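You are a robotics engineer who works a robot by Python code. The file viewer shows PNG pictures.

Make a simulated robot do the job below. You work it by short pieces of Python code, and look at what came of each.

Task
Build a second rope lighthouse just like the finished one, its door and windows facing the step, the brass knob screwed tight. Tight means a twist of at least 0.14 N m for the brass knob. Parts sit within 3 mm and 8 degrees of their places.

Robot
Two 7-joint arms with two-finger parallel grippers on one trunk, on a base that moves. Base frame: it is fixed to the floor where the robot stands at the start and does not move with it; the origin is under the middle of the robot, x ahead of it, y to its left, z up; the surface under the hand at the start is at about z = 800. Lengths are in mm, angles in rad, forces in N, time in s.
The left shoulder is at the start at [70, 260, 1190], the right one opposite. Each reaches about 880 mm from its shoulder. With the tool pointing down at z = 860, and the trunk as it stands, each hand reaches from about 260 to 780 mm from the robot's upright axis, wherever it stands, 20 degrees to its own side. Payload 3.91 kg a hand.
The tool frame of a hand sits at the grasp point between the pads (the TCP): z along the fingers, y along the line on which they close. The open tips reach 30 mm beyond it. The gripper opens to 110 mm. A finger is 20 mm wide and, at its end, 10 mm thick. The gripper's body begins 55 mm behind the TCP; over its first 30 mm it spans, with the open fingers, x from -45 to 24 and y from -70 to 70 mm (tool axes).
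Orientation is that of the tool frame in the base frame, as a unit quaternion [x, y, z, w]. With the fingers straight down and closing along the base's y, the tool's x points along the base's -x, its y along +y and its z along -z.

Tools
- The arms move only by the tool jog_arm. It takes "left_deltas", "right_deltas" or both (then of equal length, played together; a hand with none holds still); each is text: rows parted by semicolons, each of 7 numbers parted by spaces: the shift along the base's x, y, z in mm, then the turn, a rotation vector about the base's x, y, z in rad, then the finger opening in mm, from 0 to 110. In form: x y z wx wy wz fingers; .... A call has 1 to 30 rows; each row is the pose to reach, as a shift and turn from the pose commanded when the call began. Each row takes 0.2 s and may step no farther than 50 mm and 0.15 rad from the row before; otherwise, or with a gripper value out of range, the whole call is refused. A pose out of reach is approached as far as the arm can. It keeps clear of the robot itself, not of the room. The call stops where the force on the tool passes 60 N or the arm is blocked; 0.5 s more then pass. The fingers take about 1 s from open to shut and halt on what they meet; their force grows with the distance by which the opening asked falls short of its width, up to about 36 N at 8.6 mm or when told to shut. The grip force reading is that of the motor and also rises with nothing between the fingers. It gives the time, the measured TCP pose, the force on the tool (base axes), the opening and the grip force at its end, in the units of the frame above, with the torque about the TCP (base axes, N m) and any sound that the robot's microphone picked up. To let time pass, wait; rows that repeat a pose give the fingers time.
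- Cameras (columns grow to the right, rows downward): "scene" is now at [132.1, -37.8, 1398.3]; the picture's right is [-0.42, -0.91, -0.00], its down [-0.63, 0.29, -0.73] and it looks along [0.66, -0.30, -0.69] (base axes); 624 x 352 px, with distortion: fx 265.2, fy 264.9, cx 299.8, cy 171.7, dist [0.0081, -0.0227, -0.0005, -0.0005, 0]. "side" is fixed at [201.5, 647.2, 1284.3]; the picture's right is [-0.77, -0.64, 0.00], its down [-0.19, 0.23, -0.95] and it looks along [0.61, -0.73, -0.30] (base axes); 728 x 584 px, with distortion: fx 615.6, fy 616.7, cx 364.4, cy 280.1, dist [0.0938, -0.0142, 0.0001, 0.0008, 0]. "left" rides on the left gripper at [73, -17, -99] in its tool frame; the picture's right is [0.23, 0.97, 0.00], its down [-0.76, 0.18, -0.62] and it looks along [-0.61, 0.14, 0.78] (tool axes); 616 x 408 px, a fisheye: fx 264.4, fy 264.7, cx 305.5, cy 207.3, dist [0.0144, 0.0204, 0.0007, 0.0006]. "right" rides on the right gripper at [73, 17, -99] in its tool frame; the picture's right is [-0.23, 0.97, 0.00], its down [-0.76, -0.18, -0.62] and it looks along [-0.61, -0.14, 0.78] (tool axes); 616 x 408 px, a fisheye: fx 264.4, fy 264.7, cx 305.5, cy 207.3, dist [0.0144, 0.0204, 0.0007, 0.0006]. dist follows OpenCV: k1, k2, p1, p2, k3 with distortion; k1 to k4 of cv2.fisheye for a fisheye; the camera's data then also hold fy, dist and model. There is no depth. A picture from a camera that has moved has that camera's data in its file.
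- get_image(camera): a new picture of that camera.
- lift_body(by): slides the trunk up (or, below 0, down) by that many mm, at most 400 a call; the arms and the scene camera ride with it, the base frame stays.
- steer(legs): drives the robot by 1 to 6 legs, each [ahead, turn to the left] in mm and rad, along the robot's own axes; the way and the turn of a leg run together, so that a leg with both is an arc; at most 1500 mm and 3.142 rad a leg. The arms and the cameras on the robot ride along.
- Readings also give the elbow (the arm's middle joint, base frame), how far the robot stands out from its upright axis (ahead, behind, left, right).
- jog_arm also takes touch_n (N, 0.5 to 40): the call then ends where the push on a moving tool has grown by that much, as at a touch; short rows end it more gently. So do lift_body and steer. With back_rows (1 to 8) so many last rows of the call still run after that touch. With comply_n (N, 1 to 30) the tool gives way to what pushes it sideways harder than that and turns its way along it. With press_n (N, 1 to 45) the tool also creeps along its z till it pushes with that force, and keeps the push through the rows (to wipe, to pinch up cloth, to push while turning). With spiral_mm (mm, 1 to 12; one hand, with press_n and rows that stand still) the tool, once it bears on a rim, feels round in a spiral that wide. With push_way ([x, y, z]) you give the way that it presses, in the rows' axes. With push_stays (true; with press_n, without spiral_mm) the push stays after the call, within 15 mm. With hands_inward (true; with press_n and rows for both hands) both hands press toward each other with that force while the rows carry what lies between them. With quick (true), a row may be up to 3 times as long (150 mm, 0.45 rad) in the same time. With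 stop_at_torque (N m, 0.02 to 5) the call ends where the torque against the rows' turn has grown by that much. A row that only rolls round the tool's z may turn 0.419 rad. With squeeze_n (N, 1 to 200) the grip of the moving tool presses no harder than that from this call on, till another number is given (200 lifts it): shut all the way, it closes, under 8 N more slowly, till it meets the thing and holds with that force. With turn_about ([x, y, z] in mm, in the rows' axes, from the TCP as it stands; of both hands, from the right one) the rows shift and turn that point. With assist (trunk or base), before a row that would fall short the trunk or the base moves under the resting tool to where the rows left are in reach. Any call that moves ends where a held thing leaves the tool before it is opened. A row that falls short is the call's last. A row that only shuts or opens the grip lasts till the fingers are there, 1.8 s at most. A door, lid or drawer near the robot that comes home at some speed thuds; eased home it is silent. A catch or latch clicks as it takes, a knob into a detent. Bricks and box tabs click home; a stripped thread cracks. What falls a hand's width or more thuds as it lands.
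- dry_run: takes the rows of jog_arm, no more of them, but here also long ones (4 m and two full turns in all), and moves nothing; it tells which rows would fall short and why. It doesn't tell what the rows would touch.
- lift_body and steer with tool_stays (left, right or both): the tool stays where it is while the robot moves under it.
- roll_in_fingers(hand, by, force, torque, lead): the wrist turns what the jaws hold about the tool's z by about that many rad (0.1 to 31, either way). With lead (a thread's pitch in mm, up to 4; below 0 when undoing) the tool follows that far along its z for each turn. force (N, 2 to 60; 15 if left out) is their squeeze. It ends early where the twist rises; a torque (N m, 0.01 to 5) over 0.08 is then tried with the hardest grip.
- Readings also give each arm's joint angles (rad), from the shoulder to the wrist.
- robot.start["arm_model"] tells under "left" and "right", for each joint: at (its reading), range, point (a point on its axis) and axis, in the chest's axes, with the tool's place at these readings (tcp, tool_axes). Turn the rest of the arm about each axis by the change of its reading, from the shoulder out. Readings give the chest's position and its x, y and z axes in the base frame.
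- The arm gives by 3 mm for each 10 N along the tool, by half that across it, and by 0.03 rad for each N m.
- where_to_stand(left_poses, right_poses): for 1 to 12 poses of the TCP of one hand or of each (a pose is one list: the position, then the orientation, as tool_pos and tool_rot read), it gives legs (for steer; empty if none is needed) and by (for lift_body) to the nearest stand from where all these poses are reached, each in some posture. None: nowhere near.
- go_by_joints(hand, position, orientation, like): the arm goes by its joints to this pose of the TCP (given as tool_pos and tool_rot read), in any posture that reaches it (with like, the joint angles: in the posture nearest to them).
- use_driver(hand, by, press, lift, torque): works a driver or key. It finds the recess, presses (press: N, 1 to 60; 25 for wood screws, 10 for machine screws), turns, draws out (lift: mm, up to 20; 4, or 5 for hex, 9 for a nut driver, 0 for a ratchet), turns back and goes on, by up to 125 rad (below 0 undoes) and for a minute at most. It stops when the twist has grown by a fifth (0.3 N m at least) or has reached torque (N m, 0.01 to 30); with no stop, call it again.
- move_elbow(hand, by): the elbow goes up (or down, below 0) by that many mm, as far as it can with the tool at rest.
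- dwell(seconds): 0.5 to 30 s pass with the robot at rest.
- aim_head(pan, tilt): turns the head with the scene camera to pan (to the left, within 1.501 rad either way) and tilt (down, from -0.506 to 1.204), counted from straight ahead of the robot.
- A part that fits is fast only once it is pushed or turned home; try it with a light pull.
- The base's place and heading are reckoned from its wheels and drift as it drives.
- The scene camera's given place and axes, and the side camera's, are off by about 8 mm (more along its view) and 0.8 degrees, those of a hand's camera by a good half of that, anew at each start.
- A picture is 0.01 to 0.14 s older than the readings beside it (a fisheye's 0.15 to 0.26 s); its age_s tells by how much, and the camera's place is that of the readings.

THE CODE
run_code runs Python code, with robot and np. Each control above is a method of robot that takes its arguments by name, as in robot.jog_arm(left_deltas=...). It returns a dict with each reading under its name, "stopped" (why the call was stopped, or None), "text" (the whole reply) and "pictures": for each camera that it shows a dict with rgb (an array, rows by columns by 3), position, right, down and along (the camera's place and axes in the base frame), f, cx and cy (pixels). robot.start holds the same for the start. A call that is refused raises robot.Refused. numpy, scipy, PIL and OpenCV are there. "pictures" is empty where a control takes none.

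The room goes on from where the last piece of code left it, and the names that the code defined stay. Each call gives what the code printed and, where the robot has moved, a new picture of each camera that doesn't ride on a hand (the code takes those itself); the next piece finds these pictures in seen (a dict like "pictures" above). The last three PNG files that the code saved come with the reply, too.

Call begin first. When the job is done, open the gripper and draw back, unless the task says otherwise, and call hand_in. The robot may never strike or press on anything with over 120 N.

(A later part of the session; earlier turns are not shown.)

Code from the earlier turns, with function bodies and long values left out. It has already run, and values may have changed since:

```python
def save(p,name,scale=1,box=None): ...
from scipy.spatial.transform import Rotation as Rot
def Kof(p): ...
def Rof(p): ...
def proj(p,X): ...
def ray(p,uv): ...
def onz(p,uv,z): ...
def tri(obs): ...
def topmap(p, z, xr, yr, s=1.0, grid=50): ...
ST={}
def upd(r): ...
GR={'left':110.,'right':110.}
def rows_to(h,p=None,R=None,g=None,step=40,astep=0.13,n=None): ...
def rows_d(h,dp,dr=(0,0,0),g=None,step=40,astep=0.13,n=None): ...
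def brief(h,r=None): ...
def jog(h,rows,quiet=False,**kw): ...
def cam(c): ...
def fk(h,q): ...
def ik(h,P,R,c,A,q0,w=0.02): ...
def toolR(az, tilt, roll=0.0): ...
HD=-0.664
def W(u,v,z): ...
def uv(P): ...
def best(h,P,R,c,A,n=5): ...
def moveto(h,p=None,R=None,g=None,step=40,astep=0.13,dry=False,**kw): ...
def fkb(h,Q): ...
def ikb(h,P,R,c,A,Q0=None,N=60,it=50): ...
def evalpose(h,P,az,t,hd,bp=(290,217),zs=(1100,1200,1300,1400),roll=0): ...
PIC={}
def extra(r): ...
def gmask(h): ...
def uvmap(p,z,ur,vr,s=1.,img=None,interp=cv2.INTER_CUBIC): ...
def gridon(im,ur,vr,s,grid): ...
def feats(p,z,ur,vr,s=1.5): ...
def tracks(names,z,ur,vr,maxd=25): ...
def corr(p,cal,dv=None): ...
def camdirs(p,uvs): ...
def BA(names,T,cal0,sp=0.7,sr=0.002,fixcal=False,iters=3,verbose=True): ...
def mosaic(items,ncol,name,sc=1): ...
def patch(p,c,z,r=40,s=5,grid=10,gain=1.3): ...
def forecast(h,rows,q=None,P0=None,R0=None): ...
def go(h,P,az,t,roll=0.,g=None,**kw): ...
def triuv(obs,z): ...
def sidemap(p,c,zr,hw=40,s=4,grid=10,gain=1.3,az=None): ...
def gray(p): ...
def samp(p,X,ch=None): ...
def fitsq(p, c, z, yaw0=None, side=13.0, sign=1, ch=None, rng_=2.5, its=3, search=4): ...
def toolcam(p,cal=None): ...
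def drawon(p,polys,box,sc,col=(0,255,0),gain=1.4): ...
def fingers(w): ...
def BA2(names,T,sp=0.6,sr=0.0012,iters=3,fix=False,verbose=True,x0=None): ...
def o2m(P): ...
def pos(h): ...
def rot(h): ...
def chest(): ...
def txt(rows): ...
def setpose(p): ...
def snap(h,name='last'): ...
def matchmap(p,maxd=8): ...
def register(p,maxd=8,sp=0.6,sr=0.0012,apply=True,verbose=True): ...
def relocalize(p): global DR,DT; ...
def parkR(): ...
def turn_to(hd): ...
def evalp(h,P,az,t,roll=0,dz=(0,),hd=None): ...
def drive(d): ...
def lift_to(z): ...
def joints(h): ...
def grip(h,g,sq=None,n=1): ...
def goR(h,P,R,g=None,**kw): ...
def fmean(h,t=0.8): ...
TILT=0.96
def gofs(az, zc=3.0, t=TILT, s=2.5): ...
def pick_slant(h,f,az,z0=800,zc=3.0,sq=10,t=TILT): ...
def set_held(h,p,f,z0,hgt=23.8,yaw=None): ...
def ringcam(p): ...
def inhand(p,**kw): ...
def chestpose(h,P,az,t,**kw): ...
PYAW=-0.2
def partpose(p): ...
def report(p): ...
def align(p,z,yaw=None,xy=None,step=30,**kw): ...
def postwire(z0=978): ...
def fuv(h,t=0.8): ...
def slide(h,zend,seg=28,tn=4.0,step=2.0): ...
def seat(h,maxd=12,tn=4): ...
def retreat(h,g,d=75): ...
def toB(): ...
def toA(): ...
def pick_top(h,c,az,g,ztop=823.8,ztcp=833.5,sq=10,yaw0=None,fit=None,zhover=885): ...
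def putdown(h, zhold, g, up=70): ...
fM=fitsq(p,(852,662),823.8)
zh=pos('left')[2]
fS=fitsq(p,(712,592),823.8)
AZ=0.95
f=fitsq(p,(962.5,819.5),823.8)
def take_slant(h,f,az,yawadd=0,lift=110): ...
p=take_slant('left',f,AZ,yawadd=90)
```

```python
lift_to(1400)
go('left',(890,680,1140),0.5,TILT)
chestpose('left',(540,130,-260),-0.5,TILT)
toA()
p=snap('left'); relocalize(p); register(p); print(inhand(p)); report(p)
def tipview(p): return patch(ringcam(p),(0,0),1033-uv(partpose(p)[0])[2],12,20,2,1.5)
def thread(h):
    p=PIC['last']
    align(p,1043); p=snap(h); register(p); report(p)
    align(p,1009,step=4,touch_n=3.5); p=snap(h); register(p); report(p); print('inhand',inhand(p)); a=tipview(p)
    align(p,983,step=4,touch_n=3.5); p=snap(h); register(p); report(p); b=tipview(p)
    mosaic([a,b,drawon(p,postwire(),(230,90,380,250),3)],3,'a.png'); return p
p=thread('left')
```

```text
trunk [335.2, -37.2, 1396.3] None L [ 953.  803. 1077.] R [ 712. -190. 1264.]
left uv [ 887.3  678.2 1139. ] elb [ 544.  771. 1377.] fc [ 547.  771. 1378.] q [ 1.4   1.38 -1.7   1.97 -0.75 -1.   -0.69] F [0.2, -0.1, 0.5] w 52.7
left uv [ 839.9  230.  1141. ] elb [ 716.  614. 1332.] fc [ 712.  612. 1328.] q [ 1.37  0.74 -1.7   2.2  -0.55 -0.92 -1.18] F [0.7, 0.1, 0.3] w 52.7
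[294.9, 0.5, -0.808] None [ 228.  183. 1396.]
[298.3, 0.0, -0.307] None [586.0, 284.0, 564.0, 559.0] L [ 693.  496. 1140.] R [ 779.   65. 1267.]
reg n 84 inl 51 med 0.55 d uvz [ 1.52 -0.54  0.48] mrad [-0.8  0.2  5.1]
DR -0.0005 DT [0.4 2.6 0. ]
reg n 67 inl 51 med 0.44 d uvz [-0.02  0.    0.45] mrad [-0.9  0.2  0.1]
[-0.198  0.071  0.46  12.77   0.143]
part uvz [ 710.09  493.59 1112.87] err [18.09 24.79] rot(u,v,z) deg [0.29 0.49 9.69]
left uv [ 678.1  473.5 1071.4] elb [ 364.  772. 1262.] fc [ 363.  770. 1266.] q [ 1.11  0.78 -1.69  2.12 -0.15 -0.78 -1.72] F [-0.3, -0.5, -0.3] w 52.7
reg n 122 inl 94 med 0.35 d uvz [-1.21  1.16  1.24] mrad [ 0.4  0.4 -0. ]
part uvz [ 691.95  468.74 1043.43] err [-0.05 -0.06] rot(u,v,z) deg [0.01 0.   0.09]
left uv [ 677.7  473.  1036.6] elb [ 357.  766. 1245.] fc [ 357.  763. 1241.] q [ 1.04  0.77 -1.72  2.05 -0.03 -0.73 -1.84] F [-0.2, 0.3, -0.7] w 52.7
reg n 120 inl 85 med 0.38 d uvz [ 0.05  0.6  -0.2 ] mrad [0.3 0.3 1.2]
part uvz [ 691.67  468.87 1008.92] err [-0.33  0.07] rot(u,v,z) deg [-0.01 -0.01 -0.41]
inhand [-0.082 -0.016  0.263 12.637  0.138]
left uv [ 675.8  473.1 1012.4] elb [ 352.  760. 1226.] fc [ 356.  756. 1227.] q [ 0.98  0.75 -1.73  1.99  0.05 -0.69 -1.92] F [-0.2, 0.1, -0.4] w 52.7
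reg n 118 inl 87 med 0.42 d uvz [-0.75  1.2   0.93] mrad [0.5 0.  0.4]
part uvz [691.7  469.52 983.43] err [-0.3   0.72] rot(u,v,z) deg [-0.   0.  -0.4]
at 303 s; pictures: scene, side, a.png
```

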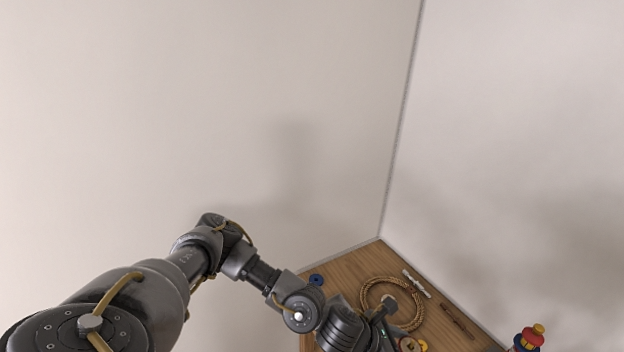

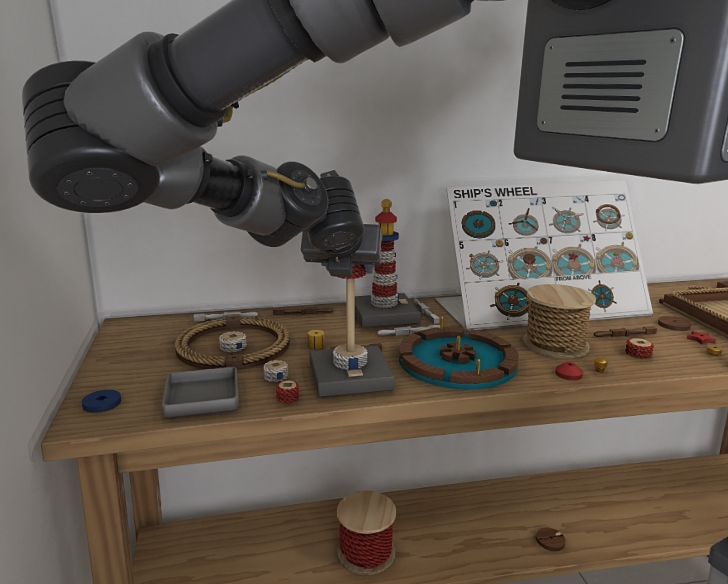

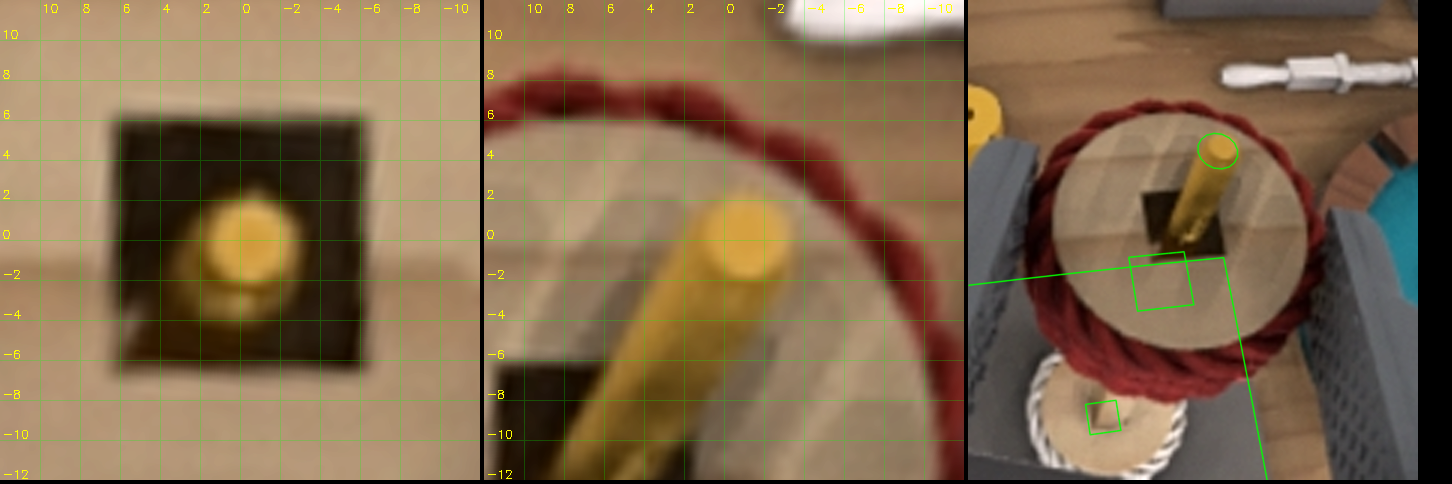

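```python
POST=np.array([691.9,468.6])
F0=fuv('left',2); print('F0',F0)
def engage(h,du,dv,n=18):
    jog(h,rows_d(h,W(du,dv,-1)),quiet=True)
    p=snap(h); register(p,verbose=False); report(p); a=tipview(p)
    r=jog(h,rows_d(h,(0,0,-n),step=1.0),touch_n=3.5,quiet=True)
    print('dF',fuv(h,1.2)-F0)
    p=snap(h); register(p,verbose=False); report(p); print('inhand',inhand(p))
    mosaic([a,tipview(p),drawon(p,postwire(),(230,70,380,250),3)],3,'a.png'); return r,p
r,p=engage('left',0.1,-0.9)
if not r['stopped']:
    p=slide('left',856)
    save(p,'b.png',1.5)
```

```text
F0 [-0.349 -0.527  0.6  ]
part uvz [692.51 468.11 982.7 ] err [ 0.61 -0.49] rot(u,v,z) deg [ 0.02  0.06 -0.41]
left t 307.8 pos [825.1, -42.6, 1003.5] F [-0.9, 0.8, 0.0] T [0.02, -0.05, 0.02] w 52.7 gf 9.7 elb [743.0, 379.4, 1220.7] stop stopped in row 8 (left hand): the force on the tool changed by as much as was asked; the commanded pose now lies on the row's line, as far along as the tool got
  >> stopped in row 8 (left hand): the force on the tool changed by as much as was asked; the commanded pose now lies on the row's line, as far along as the tool got
dF [-0.274  0.674 -1.8  ]
part uvz [692.13 468.41 975.89] err [ 0.23 -0.19] rot(u,v,z) deg [-0.    0.01 -0.41]
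inhand [-0.083 -0.026  0.169 12.777  0.343]
at 310 s; pictures: scene, side, a.png
```

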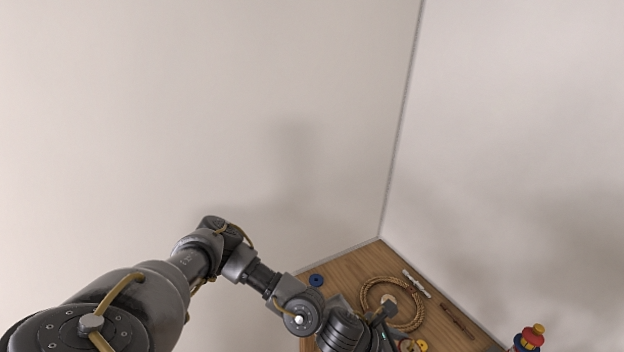

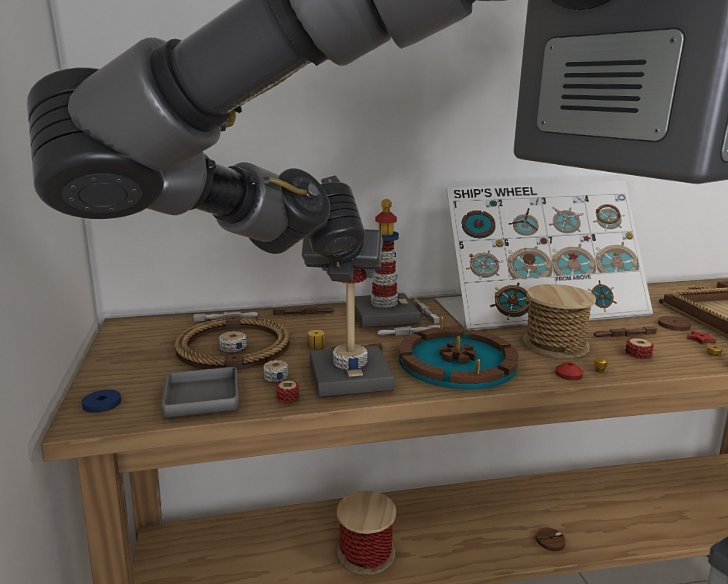

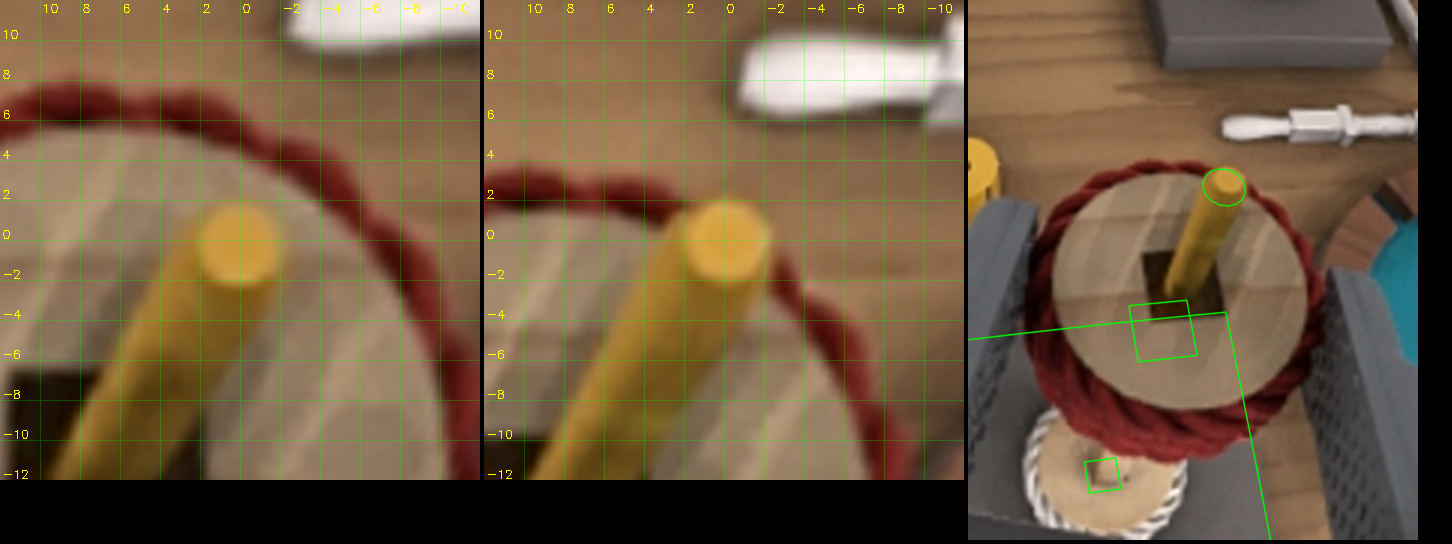

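```python
r=jog('left',rows_d('left',(0,0,-6),step=0.5),touch_n=3.5)
print('dF',fuv('left',1.2)-F0, ST['left_wrist_torque'])
p=snap('left'); register(p,verbose=False); report(p); print('inhand',inhand(p))
mosaic([tipview(p),drawon(p,postwire(),(230,70,380,250),3)],3,'a.png')
```

```text
left t 312.3 pos [825.2, -42.8, 996.8] F [-0.7, 0.5, -1.2] T [0.0, 0.02, -0.01] w 52.7 gf 10.0 elb [741.1, 376.2, 1220.4] stop None
dF [-0.021  1.    -1.2  ] [0.04, 0.01, -0.01]
part uvz [692.17 469.15 970.56] err [0.27 0.55] rot(u,v,z) deg [-0.01  0.12 -0.43]
inhand [-0.118 -0.049 -0.136 12.756  0.434]
at 314 s; pictures: scene, side, a.png
```

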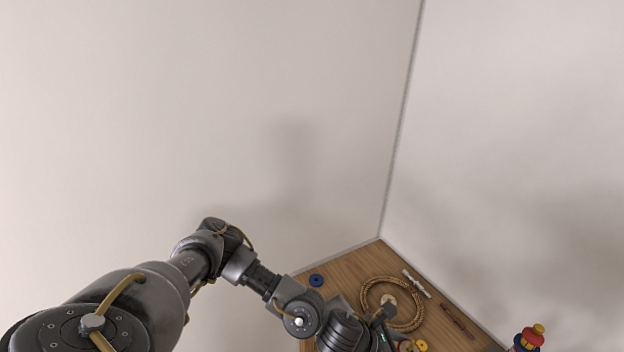

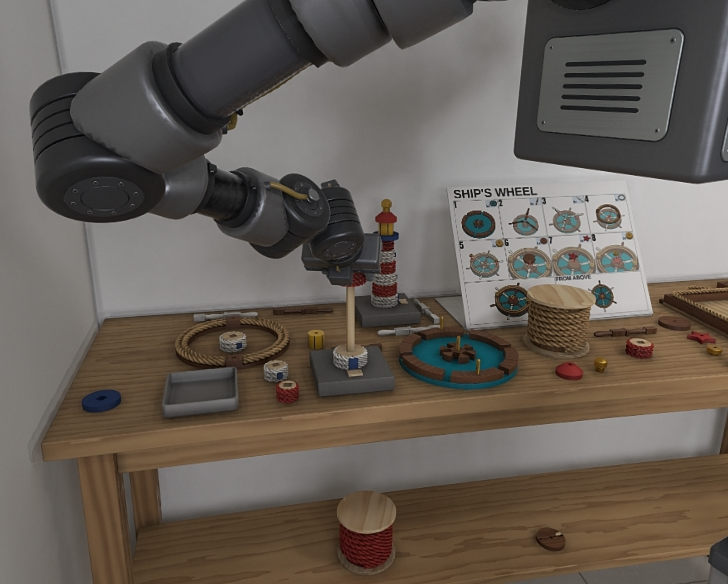

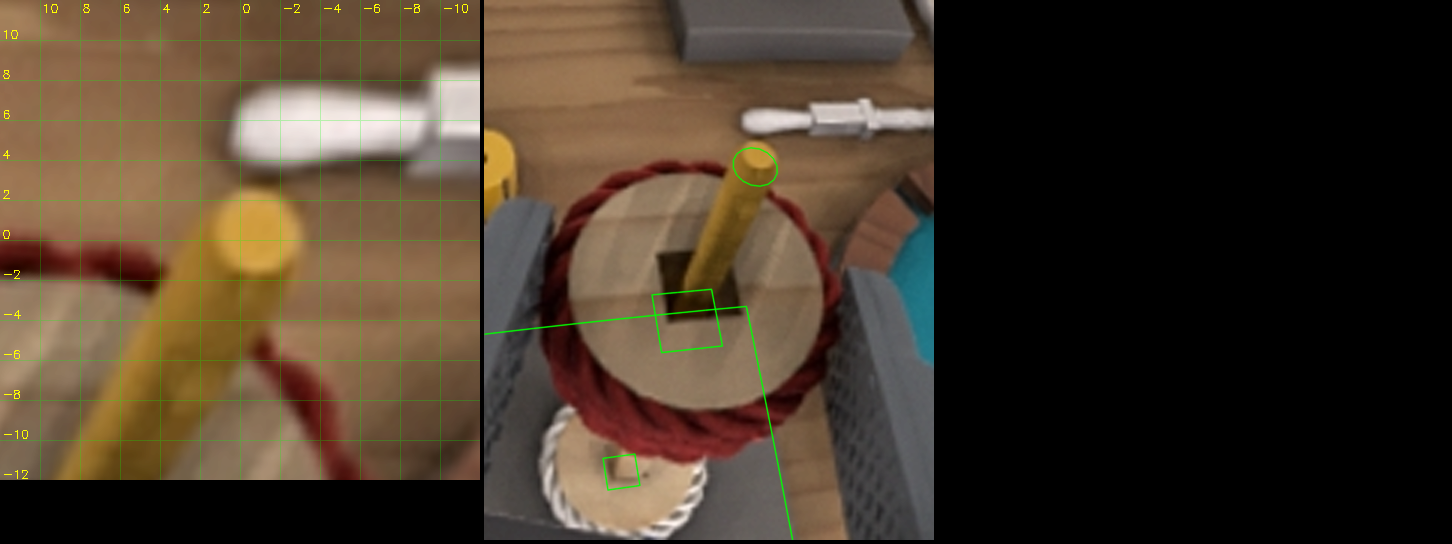

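```python
def extra(r):
    keys=('time','left_','right_','trunk travel','robot x','stands out','chest ','head pan','left joints allow','right joints allow','stopped in row')
    ls=[l for l in r['text'].split('\n') if l.strip() and not l.startswith(keys)]
    if ls: print('  >>',' | '.join(ls))
def jog(h,rows,quiet=False,**kw):
    r=upd(robot.jog_arm(**{h+'_deltas':txt(rows)},**kw)); GR[h]=rows[-1][6]
    if r['stopped']: print('  STOP',r['stopped'][:75],uv(pos(h)).round(1),ST[h+'_force'])
    elif not quiet: brief(h)
    extra(r); return r
def slide(h,zend,seg=28,tn=4.0,step=2.0):
    p=PIC['last']; bad=0
    for k in range(14):
        P,R=partpose(p); z=P[2]
        if z<zend+1.5: return p,True
        dz=min(seg,z-zend); e=uv(P)[:2]-POST
        d=W(*(-0.4*np.clip(e,-1,1)),-dz); dr=0.4*(Rot.from_rotvec([0,0,np.radians(PYAW)])*R.inv()).as_rotvec()
        r=jog(h,rows_d(h,d,dr,step=step),touch_n=tn,quiet=True)
        F=fuv(h,0.8)-F0; p=snap(h); register(p,verbose=False); report(p); print('   dF',F.round(1))
        if r['stopped']:
            bad+=1
            if z-partpose(p)[0][2]<1.5 or bad>3 or np.linalg.norm(F)>3.5: return p,False
    return p,False
def finish_ring(h,zseat,g):
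    p,ok=slide(h,zseat+6)
    if not ok: save(p,'a.png',2); print('slide not done'); return False
    r,p=seat(h)
    z=partpose(p)[0][2]
    if not r['stopped'] or abs(z-zseat)>2.2: save(p,'a.png',2); print('not seated'); return False
    retreat(h,g); p=snap(h); register(p); save(drawon(p,postwire()[:1],(0,0,616,408),2,gain=1.1),'a.png'); return True
finish_ring('left',850.5,72)
```

```text
part uvz [692.26 468.65 943.06] err [0.36 0.05] rot(u,v,z) deg [ 0.04  0.12 -0.39]
   dF [ 0.5  1.4 -1.4]
part uvz [692.15 468.26 914.  ] err [ 0.25 -0.34] rot(u,v,z) deg [ 0.01  0.02 -0.39]
   dF [ 0.1  0.1 -1. ]
part uvz [692.28 468.49 886.87] err [ 0.38 -0.11] rot(u,v,z) deg [0.01 0.12 0.07]
   dF [ 0.1  0.1 -0.9]
part uvz [692.23 468.47 857.65] err [ 0.33 -0.13] rot(u,v,z) deg [0.06 0.03 0.15]
   dF [-0.4  4.   0.4]
  STOP stopped in row 10 (left hand): the force on the tool changed by as much as  [675.9 472.2 878.8] [0.9, -0.4, 0.4]
part uvz [691.47 468.1  851.11] err [-0.43 -0.5 ] rot(u,v,z) deg [ 0.02 -0.    0.11]
   dF [ 0.2  0.7 -0.1]
grip left w 71.6 gf 0.1 F [-0.2, -0.3, 0.5]
reg n 42 inl 26 med 0.72 d uvz [-1.    1.09  0.48] mrad [ 0.9 -0.4  0.1]
at 340 s; pictures: scene, side, a.png
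```

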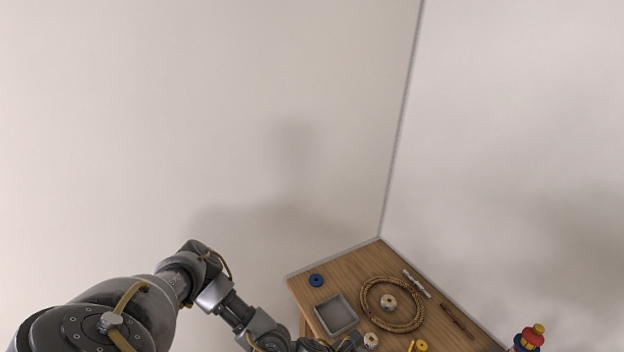

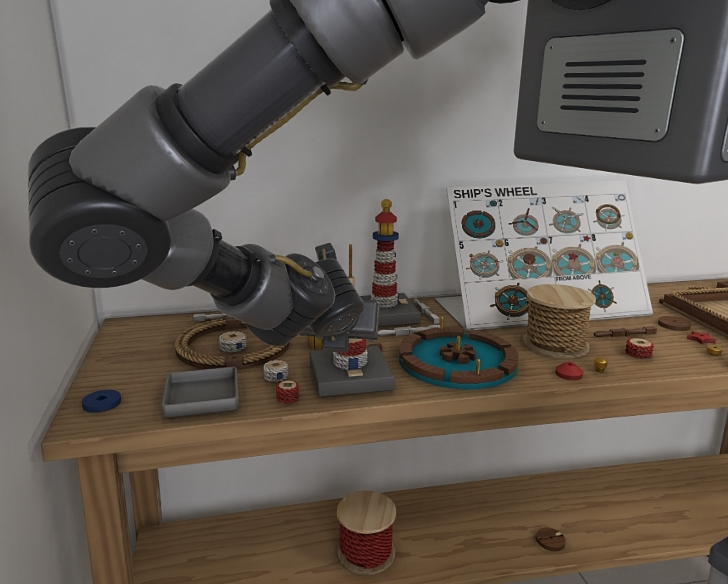

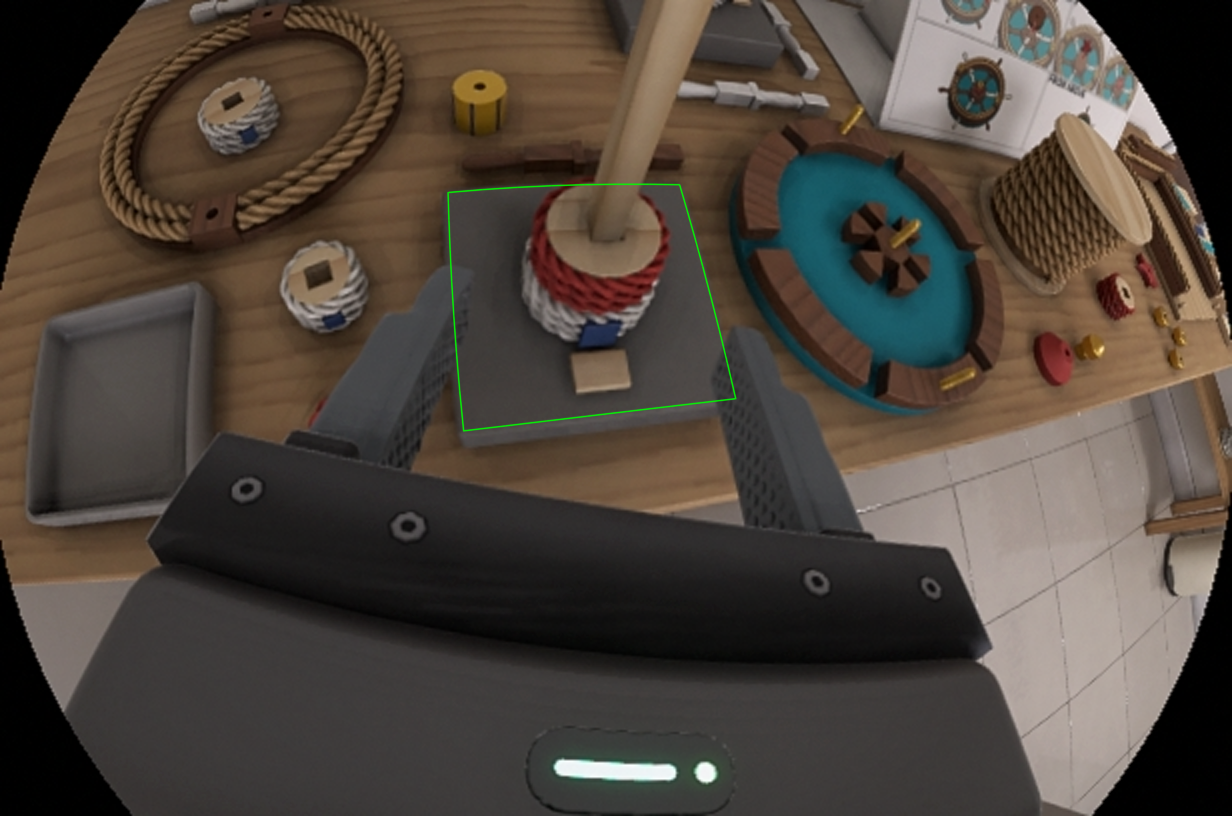

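```python
go('left',(630,560,980),-0.15,TILT,g=68)
go('left',(770,650,1030),0.18,TILT)
lift_to(1290)
AZ=0.18
goR('left',W(fM[0],fM[1],800+55)+gofs(AZ),toolR(HD+AZ,TILT),g=68)
p=snap('left'); f=fitsq(p,fM,823.8); print(f,uv(p['tp']))
p=take_slant('left',f,AZ); save(p,'a.png',1.5)
```

```text
left uv [631.3 562.9 981.7] elb [ 280.  784. 1225.] fc [ 281.  781. 1225.] q [ 0.83  0.93 -1.7   1.99  0.24 -0.63 -2.01] F [0.2, -0.3, -0.4] w 68.5
left uv [ 772.4  649.6 1029.1] elb [ 368.  767. 1252.] fc [ 364.  764. 1251.] q [ 1.05  0.76 -1.54  1.65 -0.16 -0.74 -1.57] F [0.1, 0.1, -0.3] w 68.5
trunk [296.5, 1.1, 1293.4] None L [771. 648. 924.] R [ 783.   65. 1161.]
left uv [834.9 657.8 882.6] elb [ 415.  722. 1130.] fc [ 416.  721. 1128.] q [ 1.05  0.58 -1.57  1.29 -0.11 -0.56 -1.6 ] F [0.7, -0.1, -0.5] w 68.5
[852.263 661.819  28.247  12.605   0.092] [833.014 659.371 881.839]
ring [852.284 659.846  28.082  12.676   0.083] d [  0.152  -1.284 -13.706]
grip left w 48.5 gf 9.6 F [-0.8, 0.9, 1.1]
[852.672 662.458  27.346  12.705   0.079] [837.434 660.102 828.71 ] in tool [-4.719  0.307 22.239]
held [-14.51    0.296  29.178]
inhand [-0.163  0.007  0.908 12.857  0.351] 48.5
at 353 s; pictures: scene, side, a.png
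```

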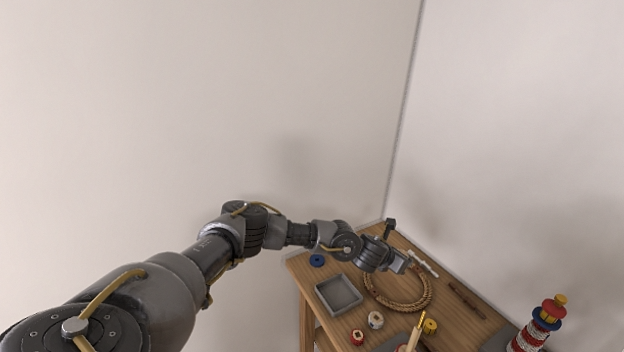

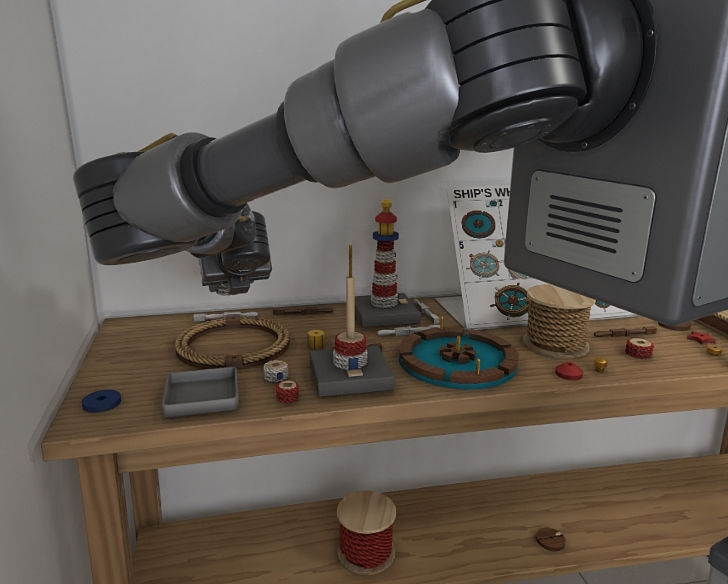

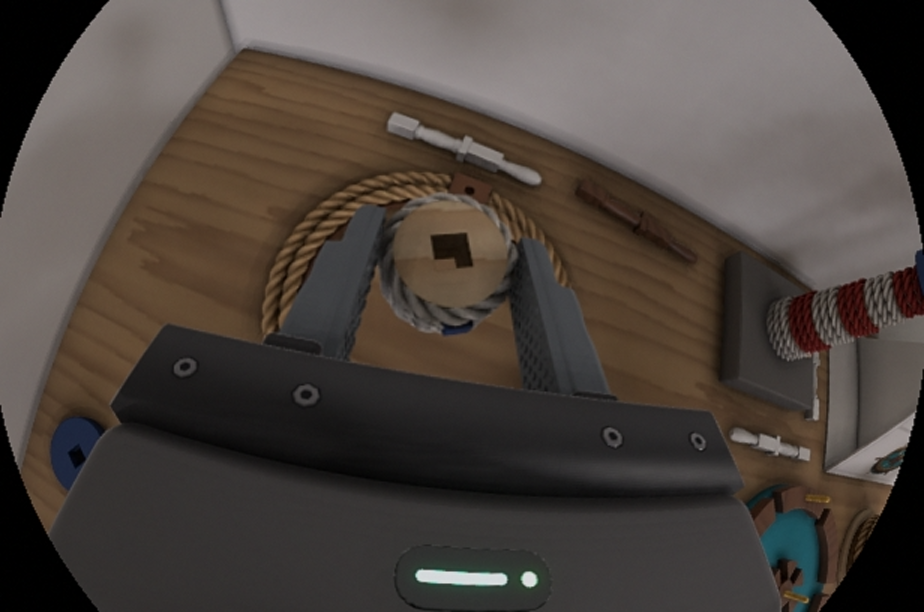

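```python
lift_to(1400)
go('left',(760,590,1100),0.0,TILT)
go('left',(685,490,1100),-0.28,TILT)
p=snap('left'); register(p); print(inhand(p)); report(p)
p=thread('left')
```

```text
trunk [296.1, 1.2, 1401.0] None L [ 838.  658. 1045.] R [ 783.   66. 1268.]
left uv [ 759.8  588.1 1101.9] elb [ 374.  771. 1285.] fc [ 371.  773. 1288.] q [ 1.16  0.78 -1.5   1.87 -0.39 -0.76 -1.47] F [-0.1, -0.1, -1.1] w 48.5
left uv [ 687.3  492.  1100.2] elb [ 357.  780. 1277.] fc [ 356.  775. 1273.] q [ 1.11  0.82 -1.55  2.14 -0.33 -0.77 -1.62] F [-0.4, -1.2, -0.5] w 48.5
reg n 89 inl 66 med 0.42 d uvz [-0.96  1.87  1.39] mrad [ 1.1 -0.6  1. ]
[-0.151  0.002  0.464 12.85   0.139]
part uvz [ 701.07  489.   1071.59] err [ 9.17 20.4 ] rot(u,v,z) deg [ 0.05 -0.39  1.43]
left uv [ 678.8  471.7 1071.8] elb [ 353.  769. 1247.] fc [ 355.  765. 1249.] q [ 1.02  0.78 -1.56  2.11 -0.22 -0.78 -1.75] F [-0.1, 0.8, -0.3] w 48.5
reg n 118 inl 85 med 0.44 d uvz [-1.37  0.3  -0.08] mrad [ 1.7  1.1 -0.1]
part uvz [ 692.23  469.23 1042.96] err [0.33 0.63] rot(u,v,z) deg [-0.03 -0.27 -0.36]
left uv [ 676.7  473.  1037.2] elb [ 342.  761. 1230.] fc [ 348.  757. 1226.] q [ 0.95  0.77 -1.59  2.05 -0.11 -0.74 -1.86] F [-0.6, 0.2, -0.2] w 48.5
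reg n 110 inl 82 med 0.43 d uvz [-0.8   1.38  0.58] mrad [ 1.7 -0.6  0.1]
part uvz [ 689.68  468.95 1009.55] err [-2.22  0.35] rot(u,v,z) deg [-0.1   0.11 -0.37]
inhand [ 0.01  -0.044  0.371 12.657  0.296]
left uv [ 677.5  471.5 1011. ] elb [ 342.  753. 1209.] fc [ 344.  751. 1211.] q [ 0.89  0.74 -1.6   1.99 -0.03 -0.72 -1.94] F [-1.0, 0.7, -0.5] w 48.5
reg n 107 inl 80 med 0.39 d uvz [-0.68  0.8  -0.04] mrad [ 0.9 -0.2 -0.1]
part uvz [691.74 467.68 983.06] err [-0.16 -0.92] rot(u,v,z) deg [-0.1   0.19  0.11]
at 365 s; pictures: scene, side, a.png
```

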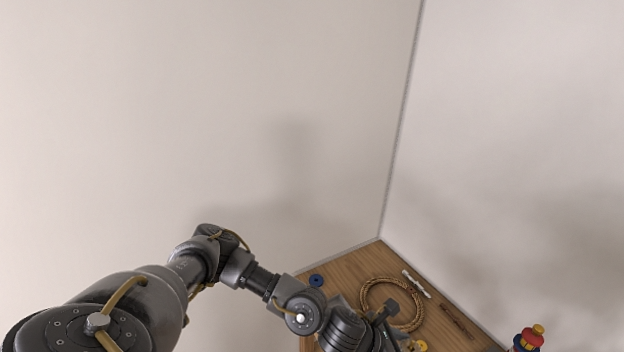

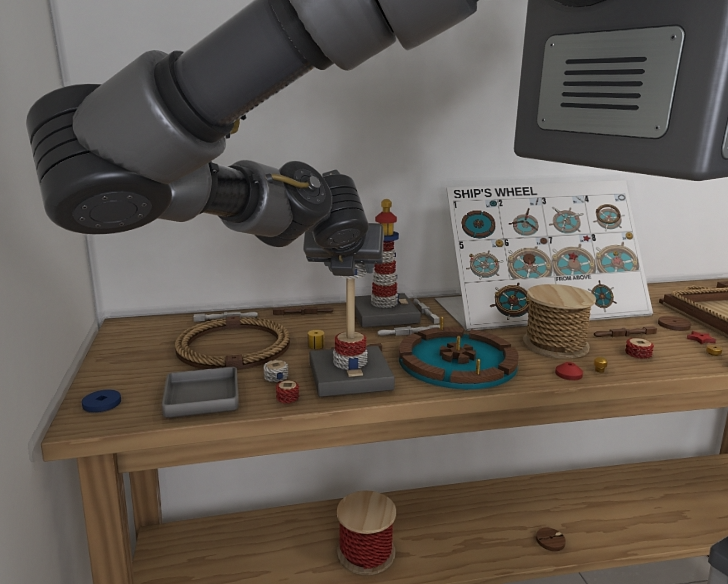

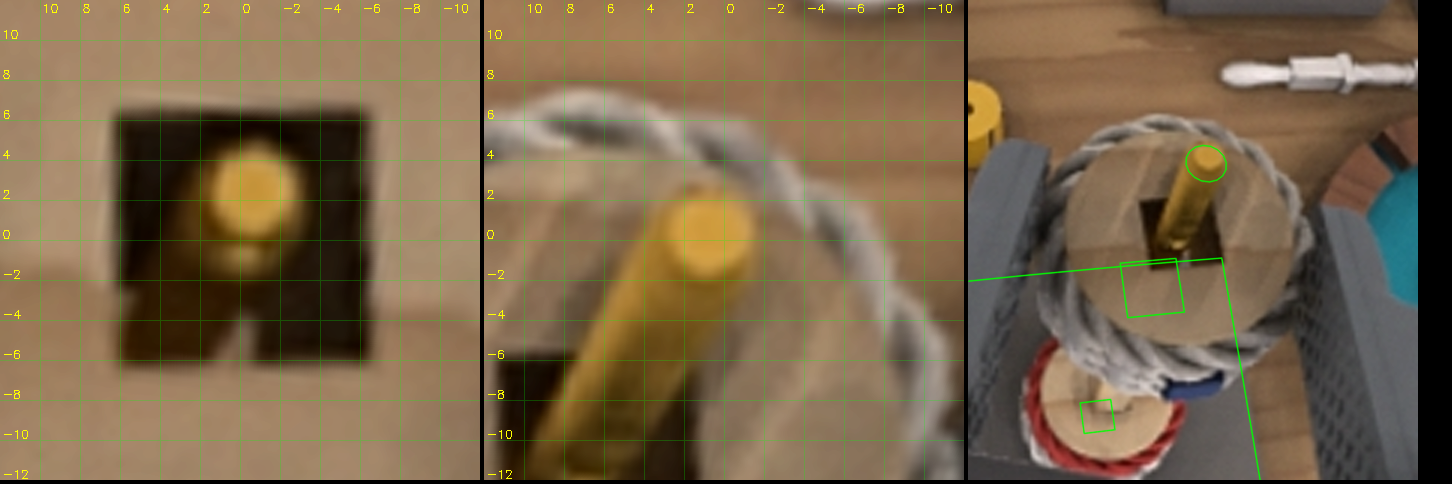

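```python
POST=np.array([691.95,468.5])
def centre(h,z=981.0,tol=0.3,n=5):
    p=PIC['last']
    for k in range(n):
        P,R=partpose(p); e=uv(P)-np.r_[POST,z]
        if np.abs(e[:2]).max()<tol and abs(e[2])<1.2: break
        jog(h,rows_d(h,W(*(-e*np.array([0.85,0.85,0.8]))),n=2),quiet=True)
        p=snap(h); register(p,verbose=False); report(p)
    return p
def engage(h,depth=965):
    p=centre(h); a=tipview(p)
    for k in range(3):
        z=partpose(p)[0][2]
        r=jog(h,rows_d(h,(0,0,depth-z),step=0.8),touch_n=3.5,quiet=True)
        print('dF',(fuv(h,1.0)-F0).round(1))
        p=snap(h); register(p,verbose=False); report(p)
        if not r['stopped']: break
        if z-partpose(p)[0][2]<0.8: break
    print('inhand',inhand(p))
    mosaic([a,tipview(p),drawon(p,postwire(),(230,70,380,250),3)],3,'b.png'); return (not r['stopped']),p
F0=fuv('left',2); print('F0',F0)
ok,p=engage('left')
if ok: print(finish_ring('left',874.8,68))
```

```text
F0 [-0.506 -0.651  0.2  ]
part uvz [691.82 467.7  981.8 ] err [-0.13 -0.8 ] rot(u,v,z) deg [-0.11  0.16  0.13]
part uvz [691.61 468.82 981.31] err [-0.34  0.32] rot(u,v,z) deg [-0.07  0.14  0.14]
part uvz [692.66 469.19 980.54] err [0.71 0.69] rot(u,v,z) deg [-0.1   0.22  0.1 ]
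part uvz [692.51 468.54 981.  ] err [0.56 0.04] rot(u,v,z) deg [-0.09  0.2   0.1 ]
part uvz [692.49 468.58 980.98] err [0.54 0.08] rot(u,v,z) deg [-0.1   0.22  0.1 ]
dF [ 1.1  0.6 -0.6]
part uvz [691.93 468.92 964.38] err [-0.02  0.42] rot(u,v,z) deg [-0.11  0.22  0.11]
inhand [-0.021 -0.084  0.084 12.857  0.571]
part uvz [691.5  468.63 936.74] err [-0.45  0.13] rot(u,v,z) deg [-0.07  0.14  0.15]
   dF [ 0.6  0.2 -0.4]
part uvz [691.96 468.51 908.42] err [0.01 0.01] rot(u,v,z) deg [-0.05  0.17 -0.36]
   dF [ 0.3 -0.1 -1. ]
part uvz [692.16 468.22 881.36] err [ 0.21 -0.28] rot(u,v,z) deg [ 0.07  0.31 -0.36]
   dF [0.3 1.7 0.3]
  STOP stopped in row 9 (left hand): the force on the tool changed by as much as w [678.5 472.1 903.6] [-0.3, 0.5, -0.6]
part uvz [692.15 468.74 874.83] err [0.2  0.24] rot(u,v,z) deg [-0.03 -0.12 -0.34]
   dF [0.8 0.3 1. ]
grip left w 68.5 gf 0.0 F [0.7, 0.2, 0.5]
reg n 63 inl 46 med 0.6 d uvz [-2.22  1.14  0.27] mrad [1.5 0.7 0.6]
True
at 400 s; pictures: scene, side, b.png, a.png
```

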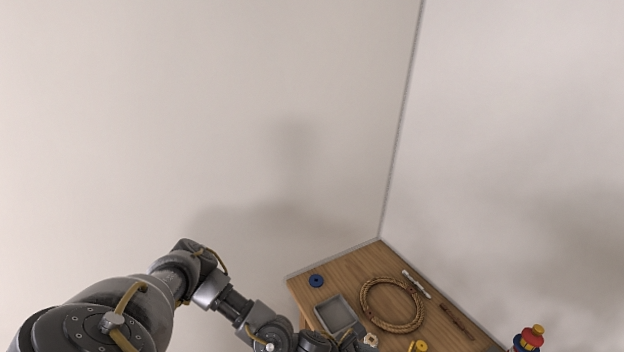

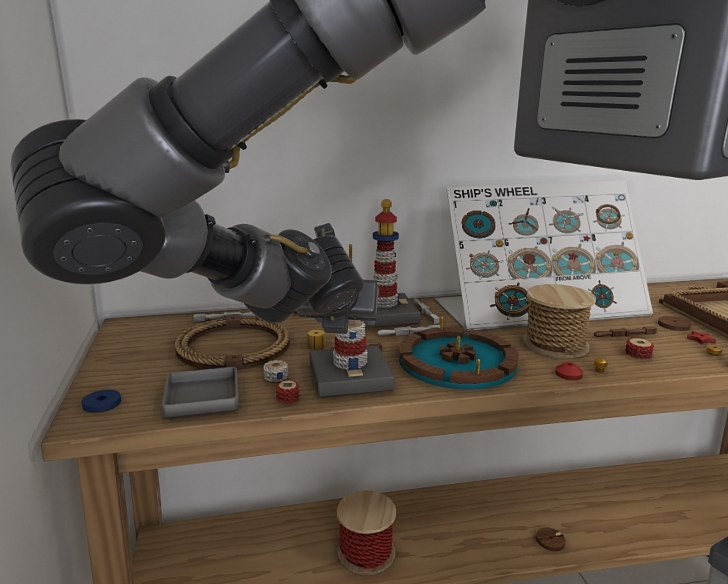

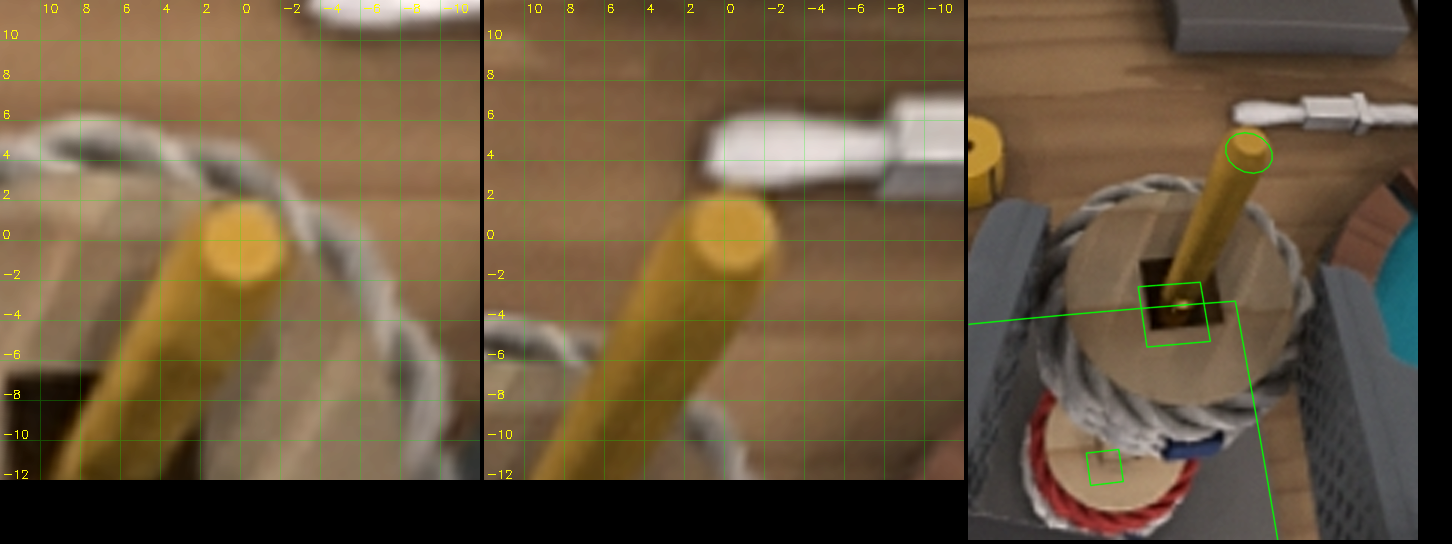

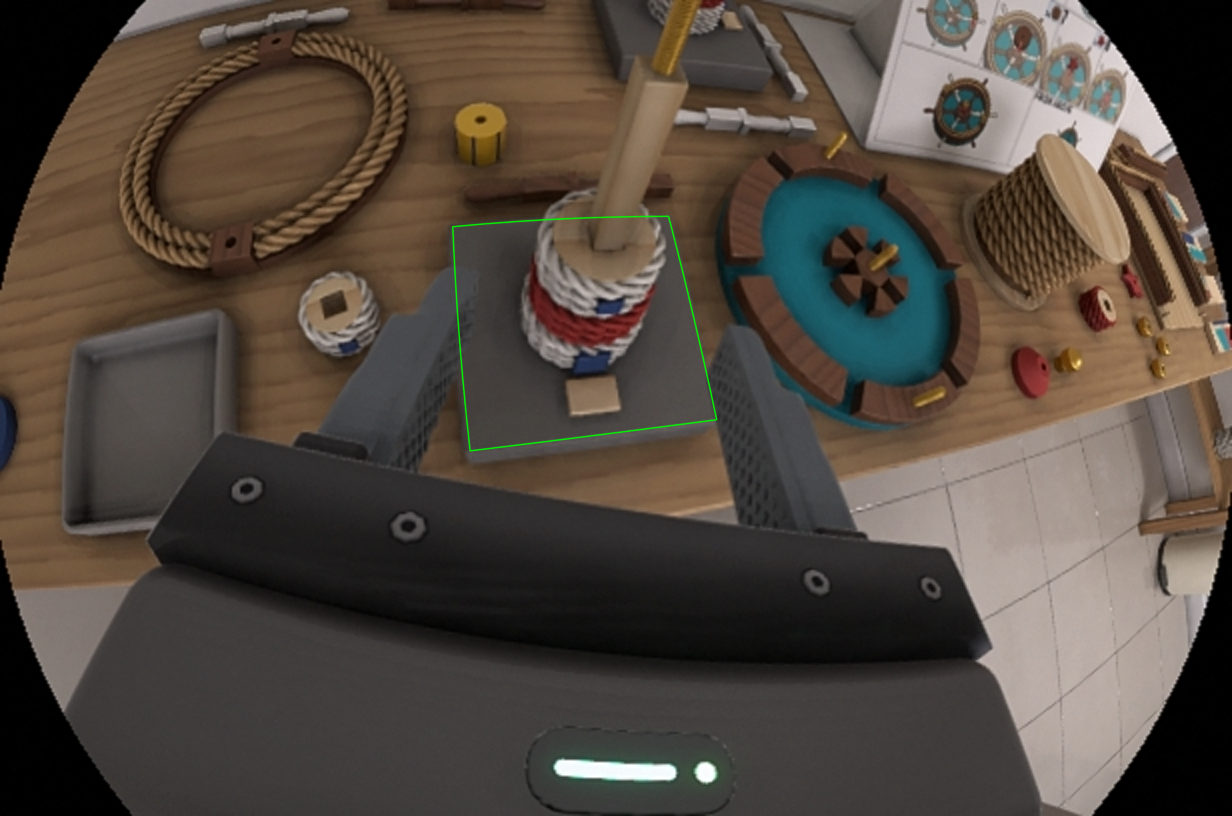

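```python
go('left',(640,570,1010),-0.15,TILT)
go('left',(760,660,1100),0.15,0.8)
evalp('right',(681,-80,828),0.78,TILT,dz=(1400,))
evalp('right',(681,-80,960),0.78,TILT,dz=(1400,))
evalp('right',(700,200,1080),0.85,TILT,dz=(1400,))
evalp('right',(682,456,1075),0.9,TILT,dz=(1400,))
print(uv(pos('right')),ST['right_joint angles'])
```

```text
left uv [ 638.4  569.3 1010.1] elb [ 271.  788. 1237.] fc [ 274.  787. 1238.] q [ 0.83  0.96 -1.59  2.03  0.1  -0.66 -1.96] F [-0.6, 0.4, -0.8] w 68.5
left uv [ 761.5  659.1 1100.8] elb [ 379.  778. 1312.] fc [ 376.  779. 1311.] q [ 1.24  0.8  -1.45  1.73 -0.72 -0.66 -1.24] F [0.4, 0.2, 0.2] w 68.5
right (681, -80, 828) 0.78 0.96
     z1400 m0.76 elb[ 524. -328. 1196.] j5[ 526. -236.  980.] q[ 0.1  1.1 -1.5  1.6  0.7 -0.  -2.2]
right (681, -80, 960) 0.78 0.96
     z1400 m0.45 elb[ 540. -372. 1302.] j5[ 530. -245. 1105.] q[ 0.3  1.4 -1.7  2.1  0.7 -0.2 -2.3]
right (700, 200, 1080) 0.85 0.96
     z1400 m0.13 elb[ 632. -226. 1177.] j5[ 612.    7. 1181.] q[ 0.6  0.8 -1.3  2.4 -0.  -1.1 -2.1]
right (682, 456, 1075) 0.9 0.96
     z1400 m0.56 elb[ 688.   43. 1180.] j5[ 626.  269. 1194.] q[ 0.9  0.2 -1.5  1.8 -0.3 -1.2 -1.7]
[ 783.96   65.07 1268.7 ] [2.248, 0.691, -2.129, 2.018, -1.269, 0.41, -0.422]
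at 403 s; pictures: scene, side
```

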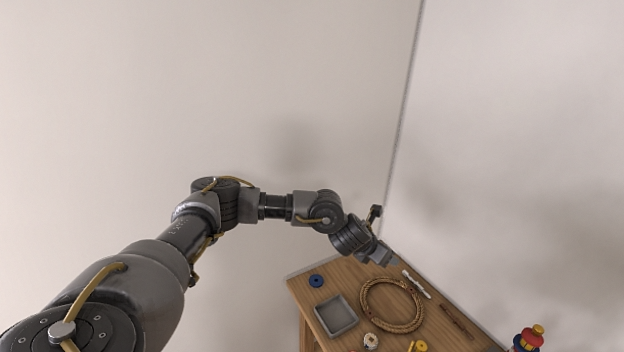

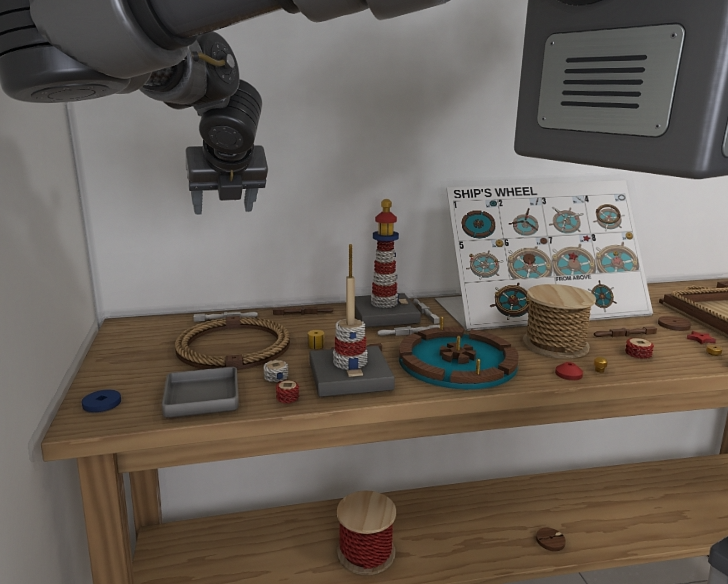

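```python
robot.aim_head(pan=-0.1,tilt=1.0)
go('right',(730,-40,1080),0.6,0.3,g=66)
go('right',(700,-80,970),0.78,0.75)
AZ=0.78
goR('right',W(692.2,-68.9,800+55)+gofs(AZ),toolR(HD+AZ,TILT),g=66)
p=snap('right'); register(p,apply=False); f=fitsq(p,(692.2,-68.9),823.8); print(f,uv(p['tp'])); save(p,'a.png',1.5)
```

```text
right uv [ 730.7  -38.2 1078.6] elb [ 659. -300. 1416.] fc [ 661. -301. 1431.] q [ 1.79  1.2  -2.17  2.36 -1.02 -0.44 -0.78] F [0.5, 0.5, 1.2] w 65.2
right uv [697.8 -79.2 969. ] elb [ 567. -366. 1342.] fc [ 575. -363. 1345.] q [ 0.99  1.43 -2.21  2.15  0.38 -0.39 -2.06] F [-0.6, -0.4, -0.4] w 65.2
right uv [681.3 -80.8 886.9] elb [ 579. -325. 1248.] fc [ 590. -321. 1243.] q [ 0.56  1.18 -2.14  1.8   0.92 -0.16 -2.13] F [-0.1, 0.2, -0.8] w 65.2
reg n 7 inl 2 med 3.57 d uvz [-0.09  0.26  0.09] mrad [ 0.5 -0.2  0.1]
[693.588 -71.329  -6.593  12.485   0.077] [682.1   -80.905 887.565]
at 410 s; pictures: scene, side, a.png
```

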